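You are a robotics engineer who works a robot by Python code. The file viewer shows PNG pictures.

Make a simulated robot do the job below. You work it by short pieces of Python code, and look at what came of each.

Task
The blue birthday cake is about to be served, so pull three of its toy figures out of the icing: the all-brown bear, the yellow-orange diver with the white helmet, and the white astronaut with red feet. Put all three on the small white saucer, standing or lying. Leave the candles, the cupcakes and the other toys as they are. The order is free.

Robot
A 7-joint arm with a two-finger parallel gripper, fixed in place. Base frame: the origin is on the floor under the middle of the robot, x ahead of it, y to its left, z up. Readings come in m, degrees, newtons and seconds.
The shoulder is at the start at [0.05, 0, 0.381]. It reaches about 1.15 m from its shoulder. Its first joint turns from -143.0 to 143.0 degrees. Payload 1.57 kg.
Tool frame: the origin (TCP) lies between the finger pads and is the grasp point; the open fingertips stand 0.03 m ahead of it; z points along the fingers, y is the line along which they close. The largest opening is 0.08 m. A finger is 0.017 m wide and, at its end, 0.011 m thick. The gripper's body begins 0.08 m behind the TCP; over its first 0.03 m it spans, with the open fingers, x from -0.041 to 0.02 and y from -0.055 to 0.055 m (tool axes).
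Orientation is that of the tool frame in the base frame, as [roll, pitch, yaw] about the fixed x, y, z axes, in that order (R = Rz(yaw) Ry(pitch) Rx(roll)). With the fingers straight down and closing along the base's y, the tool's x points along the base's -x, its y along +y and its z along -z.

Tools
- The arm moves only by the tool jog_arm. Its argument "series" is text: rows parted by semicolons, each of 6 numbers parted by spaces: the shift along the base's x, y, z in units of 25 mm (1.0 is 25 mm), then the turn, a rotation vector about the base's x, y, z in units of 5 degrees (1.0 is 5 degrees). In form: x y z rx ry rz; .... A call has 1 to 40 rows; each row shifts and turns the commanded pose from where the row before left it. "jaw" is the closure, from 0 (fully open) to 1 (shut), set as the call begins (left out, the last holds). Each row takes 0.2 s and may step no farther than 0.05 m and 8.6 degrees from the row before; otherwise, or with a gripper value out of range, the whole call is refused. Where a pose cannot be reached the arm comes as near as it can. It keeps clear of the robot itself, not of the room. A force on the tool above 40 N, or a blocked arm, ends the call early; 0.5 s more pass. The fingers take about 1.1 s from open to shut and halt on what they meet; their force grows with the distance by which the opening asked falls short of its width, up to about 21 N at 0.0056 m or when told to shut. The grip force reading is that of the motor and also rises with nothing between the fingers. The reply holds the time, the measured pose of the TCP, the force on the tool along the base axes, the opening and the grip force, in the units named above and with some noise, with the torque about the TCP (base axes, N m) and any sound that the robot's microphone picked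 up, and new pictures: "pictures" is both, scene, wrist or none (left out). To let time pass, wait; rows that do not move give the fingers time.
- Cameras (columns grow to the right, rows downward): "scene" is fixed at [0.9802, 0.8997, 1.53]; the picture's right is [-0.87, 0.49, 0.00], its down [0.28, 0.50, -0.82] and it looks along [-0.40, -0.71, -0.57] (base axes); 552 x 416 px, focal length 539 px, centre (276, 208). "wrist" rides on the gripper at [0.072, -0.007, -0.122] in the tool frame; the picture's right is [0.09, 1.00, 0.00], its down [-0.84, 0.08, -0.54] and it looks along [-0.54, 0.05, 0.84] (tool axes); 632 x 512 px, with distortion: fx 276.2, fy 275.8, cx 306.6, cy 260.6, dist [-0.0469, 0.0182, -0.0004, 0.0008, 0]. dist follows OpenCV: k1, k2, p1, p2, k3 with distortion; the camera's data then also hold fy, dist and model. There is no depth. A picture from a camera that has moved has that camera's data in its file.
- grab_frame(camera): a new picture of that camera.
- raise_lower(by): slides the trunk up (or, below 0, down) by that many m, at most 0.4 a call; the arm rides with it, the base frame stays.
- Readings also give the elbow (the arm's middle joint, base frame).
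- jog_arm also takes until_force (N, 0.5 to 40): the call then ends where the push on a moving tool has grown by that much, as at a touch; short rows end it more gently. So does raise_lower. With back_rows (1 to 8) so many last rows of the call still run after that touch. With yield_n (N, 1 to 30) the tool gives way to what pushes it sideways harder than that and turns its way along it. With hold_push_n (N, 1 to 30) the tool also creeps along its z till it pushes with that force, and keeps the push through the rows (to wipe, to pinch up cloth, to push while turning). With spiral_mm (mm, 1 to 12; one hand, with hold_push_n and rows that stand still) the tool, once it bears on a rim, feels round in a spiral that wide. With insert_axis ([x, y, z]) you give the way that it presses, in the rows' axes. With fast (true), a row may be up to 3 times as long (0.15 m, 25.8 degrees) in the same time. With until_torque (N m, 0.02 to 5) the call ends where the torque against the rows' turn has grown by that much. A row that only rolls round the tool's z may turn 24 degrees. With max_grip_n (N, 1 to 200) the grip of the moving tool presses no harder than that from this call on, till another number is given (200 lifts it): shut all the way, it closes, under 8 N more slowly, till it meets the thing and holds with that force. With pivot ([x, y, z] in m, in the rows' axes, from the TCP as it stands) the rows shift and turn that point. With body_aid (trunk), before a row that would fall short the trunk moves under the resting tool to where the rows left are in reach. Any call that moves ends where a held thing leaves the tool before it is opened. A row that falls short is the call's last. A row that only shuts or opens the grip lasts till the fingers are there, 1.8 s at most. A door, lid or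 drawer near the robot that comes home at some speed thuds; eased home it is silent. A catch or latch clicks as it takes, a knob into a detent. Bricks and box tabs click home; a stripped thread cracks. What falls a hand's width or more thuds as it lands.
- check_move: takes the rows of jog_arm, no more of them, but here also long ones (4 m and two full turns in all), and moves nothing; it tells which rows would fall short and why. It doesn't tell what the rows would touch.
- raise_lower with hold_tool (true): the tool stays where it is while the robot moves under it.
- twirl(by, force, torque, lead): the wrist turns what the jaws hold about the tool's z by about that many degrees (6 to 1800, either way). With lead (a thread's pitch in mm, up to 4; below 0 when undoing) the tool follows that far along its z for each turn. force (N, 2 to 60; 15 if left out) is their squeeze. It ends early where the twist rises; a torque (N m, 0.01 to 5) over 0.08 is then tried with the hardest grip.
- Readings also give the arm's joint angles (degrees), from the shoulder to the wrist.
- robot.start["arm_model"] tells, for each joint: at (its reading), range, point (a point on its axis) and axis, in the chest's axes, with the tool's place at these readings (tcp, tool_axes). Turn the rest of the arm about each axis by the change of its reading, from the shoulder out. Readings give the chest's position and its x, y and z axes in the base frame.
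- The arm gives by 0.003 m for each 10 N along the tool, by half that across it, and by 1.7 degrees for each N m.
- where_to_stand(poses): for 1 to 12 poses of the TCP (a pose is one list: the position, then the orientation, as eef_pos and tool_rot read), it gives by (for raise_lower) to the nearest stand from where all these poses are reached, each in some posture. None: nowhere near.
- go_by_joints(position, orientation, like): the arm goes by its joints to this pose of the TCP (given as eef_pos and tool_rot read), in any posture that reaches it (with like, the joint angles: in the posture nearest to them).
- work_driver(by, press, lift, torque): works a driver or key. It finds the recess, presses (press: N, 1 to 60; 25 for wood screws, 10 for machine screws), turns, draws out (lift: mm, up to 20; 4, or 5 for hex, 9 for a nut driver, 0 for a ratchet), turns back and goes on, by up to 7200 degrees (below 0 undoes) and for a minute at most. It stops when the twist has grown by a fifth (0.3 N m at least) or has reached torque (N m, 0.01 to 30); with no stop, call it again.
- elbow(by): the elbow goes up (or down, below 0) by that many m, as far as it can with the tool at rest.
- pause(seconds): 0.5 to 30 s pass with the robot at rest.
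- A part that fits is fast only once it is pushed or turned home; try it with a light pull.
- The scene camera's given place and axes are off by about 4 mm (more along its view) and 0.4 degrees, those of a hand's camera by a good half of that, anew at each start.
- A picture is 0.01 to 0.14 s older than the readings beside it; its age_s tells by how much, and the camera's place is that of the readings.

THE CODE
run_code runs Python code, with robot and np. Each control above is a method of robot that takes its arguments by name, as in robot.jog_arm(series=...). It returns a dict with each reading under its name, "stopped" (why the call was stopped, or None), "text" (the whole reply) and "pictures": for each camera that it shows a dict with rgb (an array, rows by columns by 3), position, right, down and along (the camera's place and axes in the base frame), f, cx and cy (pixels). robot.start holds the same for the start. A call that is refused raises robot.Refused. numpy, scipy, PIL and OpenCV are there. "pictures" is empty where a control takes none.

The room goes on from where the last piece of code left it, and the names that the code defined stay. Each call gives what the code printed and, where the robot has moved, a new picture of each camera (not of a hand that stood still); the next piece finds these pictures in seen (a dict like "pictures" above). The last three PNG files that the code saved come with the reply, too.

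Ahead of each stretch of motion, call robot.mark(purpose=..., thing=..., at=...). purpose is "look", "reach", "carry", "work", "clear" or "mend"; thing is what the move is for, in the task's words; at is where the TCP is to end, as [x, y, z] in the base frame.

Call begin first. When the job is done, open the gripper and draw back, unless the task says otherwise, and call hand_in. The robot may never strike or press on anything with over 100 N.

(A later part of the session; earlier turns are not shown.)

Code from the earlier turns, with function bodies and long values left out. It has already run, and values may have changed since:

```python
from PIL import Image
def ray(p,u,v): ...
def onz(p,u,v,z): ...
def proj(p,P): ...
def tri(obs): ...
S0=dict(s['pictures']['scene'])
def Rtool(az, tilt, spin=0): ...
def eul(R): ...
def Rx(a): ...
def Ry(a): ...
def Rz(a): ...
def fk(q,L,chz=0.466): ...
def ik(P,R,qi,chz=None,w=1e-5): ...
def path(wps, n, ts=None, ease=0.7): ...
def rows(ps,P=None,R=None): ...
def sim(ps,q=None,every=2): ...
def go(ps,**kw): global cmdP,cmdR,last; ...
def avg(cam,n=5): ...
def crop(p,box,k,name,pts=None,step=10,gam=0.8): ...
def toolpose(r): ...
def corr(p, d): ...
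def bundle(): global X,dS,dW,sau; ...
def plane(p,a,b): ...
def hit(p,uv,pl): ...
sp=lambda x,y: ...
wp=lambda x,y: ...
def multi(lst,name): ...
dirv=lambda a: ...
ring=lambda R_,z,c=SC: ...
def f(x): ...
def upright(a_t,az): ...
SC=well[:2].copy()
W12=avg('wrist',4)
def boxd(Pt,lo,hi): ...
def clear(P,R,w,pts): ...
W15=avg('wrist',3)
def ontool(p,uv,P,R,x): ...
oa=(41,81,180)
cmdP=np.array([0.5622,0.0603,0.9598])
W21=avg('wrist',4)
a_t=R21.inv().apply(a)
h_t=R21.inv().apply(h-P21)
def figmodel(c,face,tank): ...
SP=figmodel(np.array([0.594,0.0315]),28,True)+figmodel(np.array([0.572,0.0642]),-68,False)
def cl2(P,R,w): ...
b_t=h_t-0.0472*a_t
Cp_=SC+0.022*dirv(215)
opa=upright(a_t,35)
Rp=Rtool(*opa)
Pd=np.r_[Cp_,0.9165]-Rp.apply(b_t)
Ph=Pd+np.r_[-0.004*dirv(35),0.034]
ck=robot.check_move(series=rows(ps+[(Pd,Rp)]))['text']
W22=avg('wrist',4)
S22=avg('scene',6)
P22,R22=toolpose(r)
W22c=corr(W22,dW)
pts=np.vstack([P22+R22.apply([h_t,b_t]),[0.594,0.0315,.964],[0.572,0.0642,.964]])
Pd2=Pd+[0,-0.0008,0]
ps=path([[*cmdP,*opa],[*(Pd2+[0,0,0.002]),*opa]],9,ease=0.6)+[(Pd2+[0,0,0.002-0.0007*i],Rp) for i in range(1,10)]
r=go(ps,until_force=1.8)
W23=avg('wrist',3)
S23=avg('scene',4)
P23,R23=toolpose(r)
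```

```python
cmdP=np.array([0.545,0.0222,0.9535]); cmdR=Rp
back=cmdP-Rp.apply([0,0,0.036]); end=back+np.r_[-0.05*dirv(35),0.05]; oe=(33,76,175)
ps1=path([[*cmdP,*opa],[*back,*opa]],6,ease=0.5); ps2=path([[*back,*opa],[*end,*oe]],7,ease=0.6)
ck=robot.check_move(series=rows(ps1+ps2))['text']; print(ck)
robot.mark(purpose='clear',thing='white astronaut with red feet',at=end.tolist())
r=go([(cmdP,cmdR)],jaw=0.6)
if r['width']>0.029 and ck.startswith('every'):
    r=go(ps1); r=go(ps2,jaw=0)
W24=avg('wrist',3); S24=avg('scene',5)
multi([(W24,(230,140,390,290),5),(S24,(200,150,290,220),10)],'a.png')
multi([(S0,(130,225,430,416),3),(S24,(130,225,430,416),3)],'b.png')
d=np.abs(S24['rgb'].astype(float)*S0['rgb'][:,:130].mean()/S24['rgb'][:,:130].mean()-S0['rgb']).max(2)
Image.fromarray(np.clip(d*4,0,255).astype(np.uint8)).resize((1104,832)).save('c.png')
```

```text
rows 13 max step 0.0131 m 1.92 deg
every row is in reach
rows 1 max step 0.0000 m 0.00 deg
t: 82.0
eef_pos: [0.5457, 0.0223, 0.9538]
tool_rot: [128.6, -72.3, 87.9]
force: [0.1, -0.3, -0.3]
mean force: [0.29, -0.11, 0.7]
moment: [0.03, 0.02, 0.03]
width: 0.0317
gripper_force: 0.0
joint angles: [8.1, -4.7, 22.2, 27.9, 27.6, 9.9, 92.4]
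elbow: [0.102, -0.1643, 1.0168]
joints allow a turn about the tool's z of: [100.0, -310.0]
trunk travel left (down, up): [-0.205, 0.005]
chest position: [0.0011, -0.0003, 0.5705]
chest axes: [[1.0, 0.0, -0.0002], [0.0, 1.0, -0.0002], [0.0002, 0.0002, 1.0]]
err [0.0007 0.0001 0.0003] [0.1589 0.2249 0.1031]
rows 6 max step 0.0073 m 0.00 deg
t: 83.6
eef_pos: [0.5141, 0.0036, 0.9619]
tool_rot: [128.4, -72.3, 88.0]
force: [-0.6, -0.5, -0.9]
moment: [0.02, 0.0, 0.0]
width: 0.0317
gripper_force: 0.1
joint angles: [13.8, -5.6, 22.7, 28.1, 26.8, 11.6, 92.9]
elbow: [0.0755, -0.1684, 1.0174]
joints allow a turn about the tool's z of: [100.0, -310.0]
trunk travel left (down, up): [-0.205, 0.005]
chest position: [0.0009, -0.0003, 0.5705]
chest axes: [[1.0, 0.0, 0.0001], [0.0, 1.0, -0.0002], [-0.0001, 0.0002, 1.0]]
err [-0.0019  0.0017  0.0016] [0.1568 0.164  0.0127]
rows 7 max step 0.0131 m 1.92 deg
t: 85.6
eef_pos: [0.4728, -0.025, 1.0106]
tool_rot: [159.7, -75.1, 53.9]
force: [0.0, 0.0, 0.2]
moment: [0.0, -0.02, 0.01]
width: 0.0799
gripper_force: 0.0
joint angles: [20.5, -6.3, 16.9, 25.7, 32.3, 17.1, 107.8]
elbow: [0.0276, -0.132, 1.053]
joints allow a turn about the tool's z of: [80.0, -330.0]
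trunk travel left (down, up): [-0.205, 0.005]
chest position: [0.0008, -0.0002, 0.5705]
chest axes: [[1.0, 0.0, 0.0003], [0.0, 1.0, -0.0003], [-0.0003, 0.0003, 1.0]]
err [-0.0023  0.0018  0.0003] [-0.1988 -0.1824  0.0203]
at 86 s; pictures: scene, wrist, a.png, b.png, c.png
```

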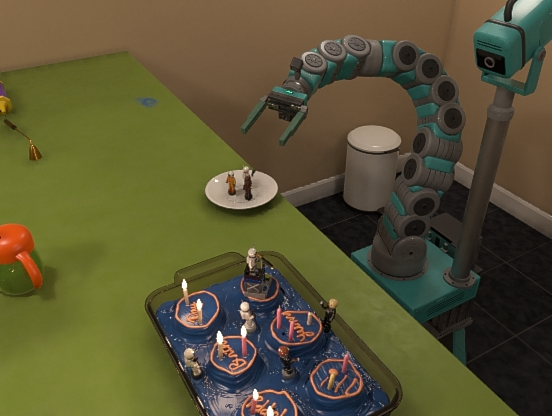

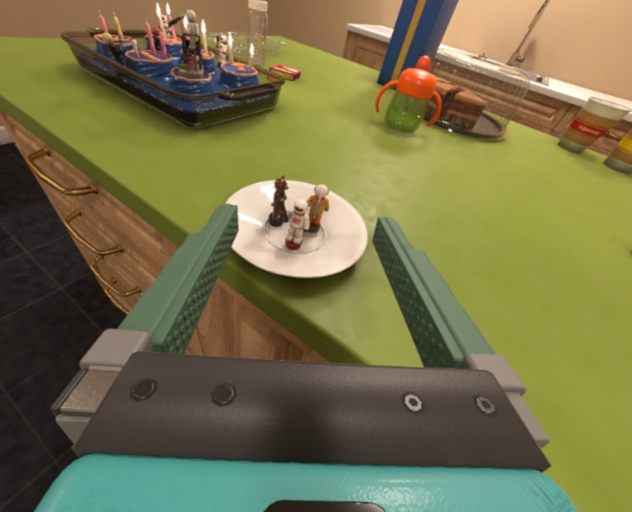

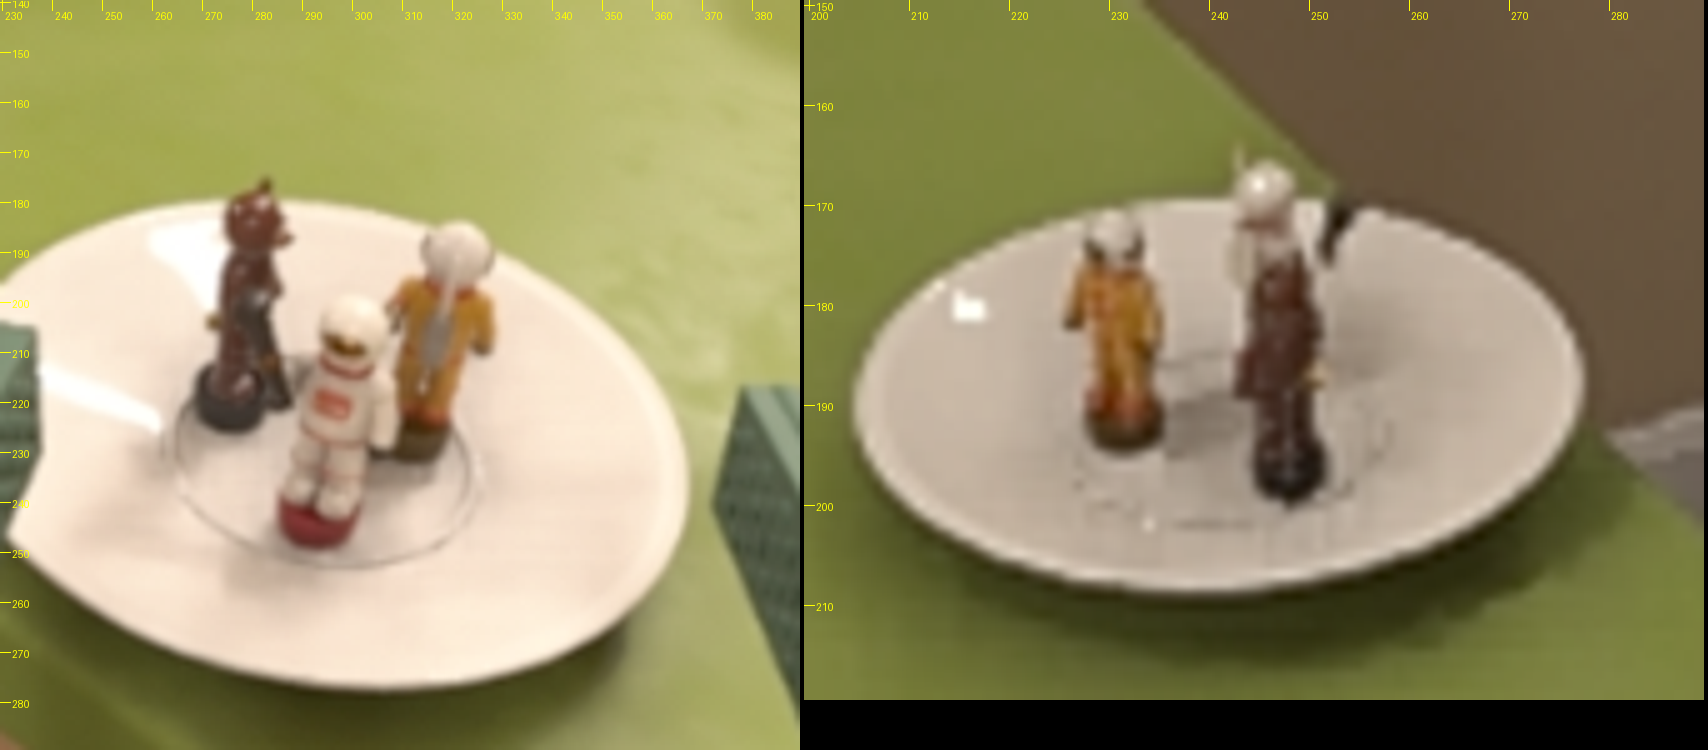

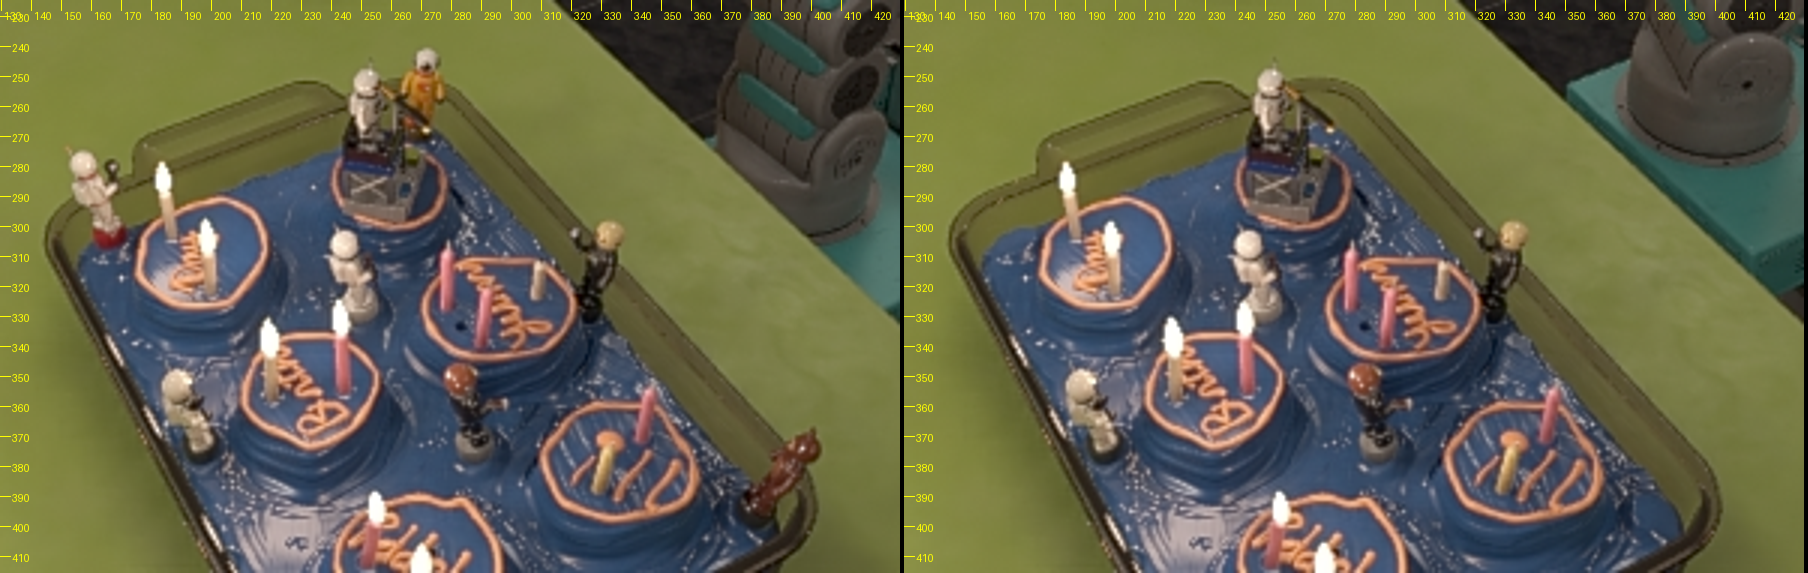

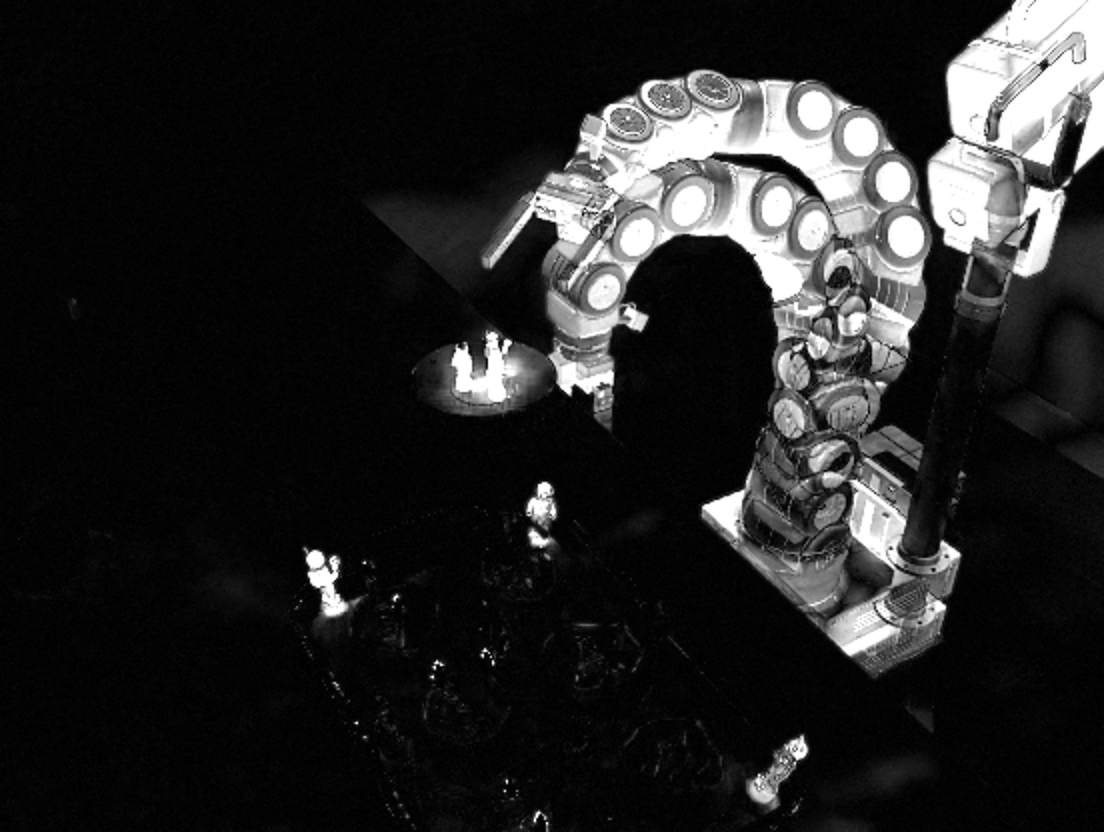

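```python
multi([(W12,(395,180,450,240),9),(W15,(405,212,460,275),9),(W21,(70,85,125,150),9)],'a.png')
```

```text
at 86 s; pictures: a.png
```

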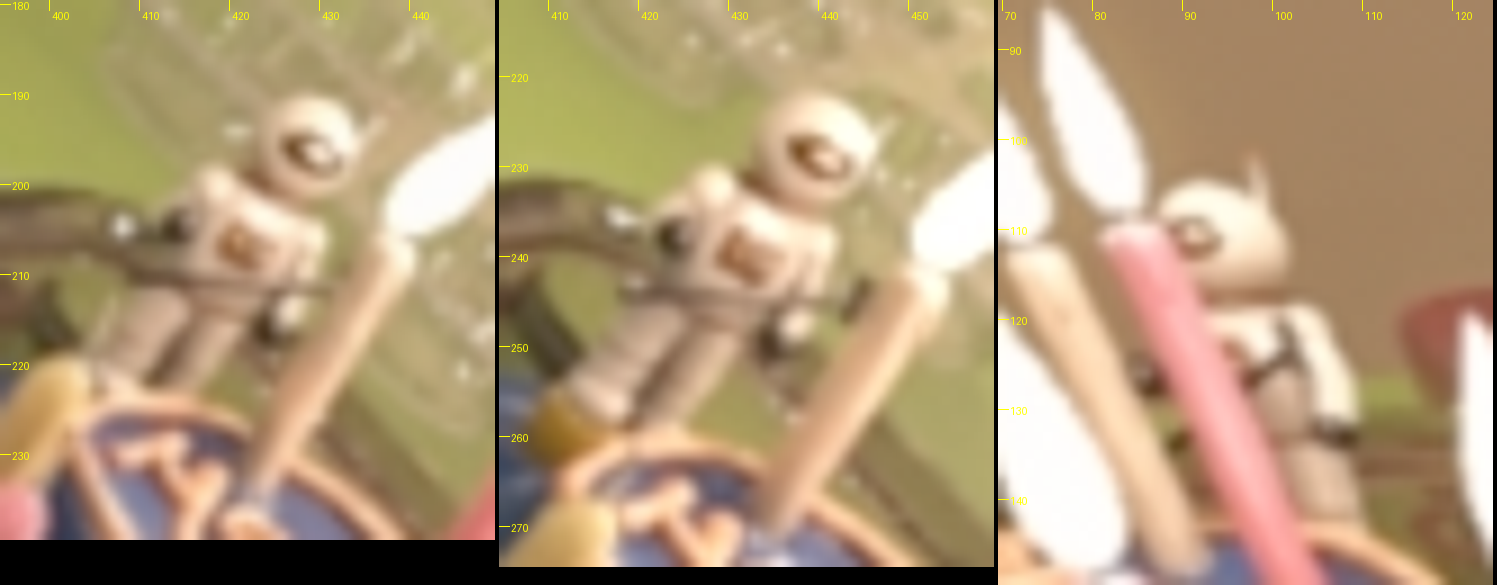

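Request:
hand_in()

```text
Handed in.
```

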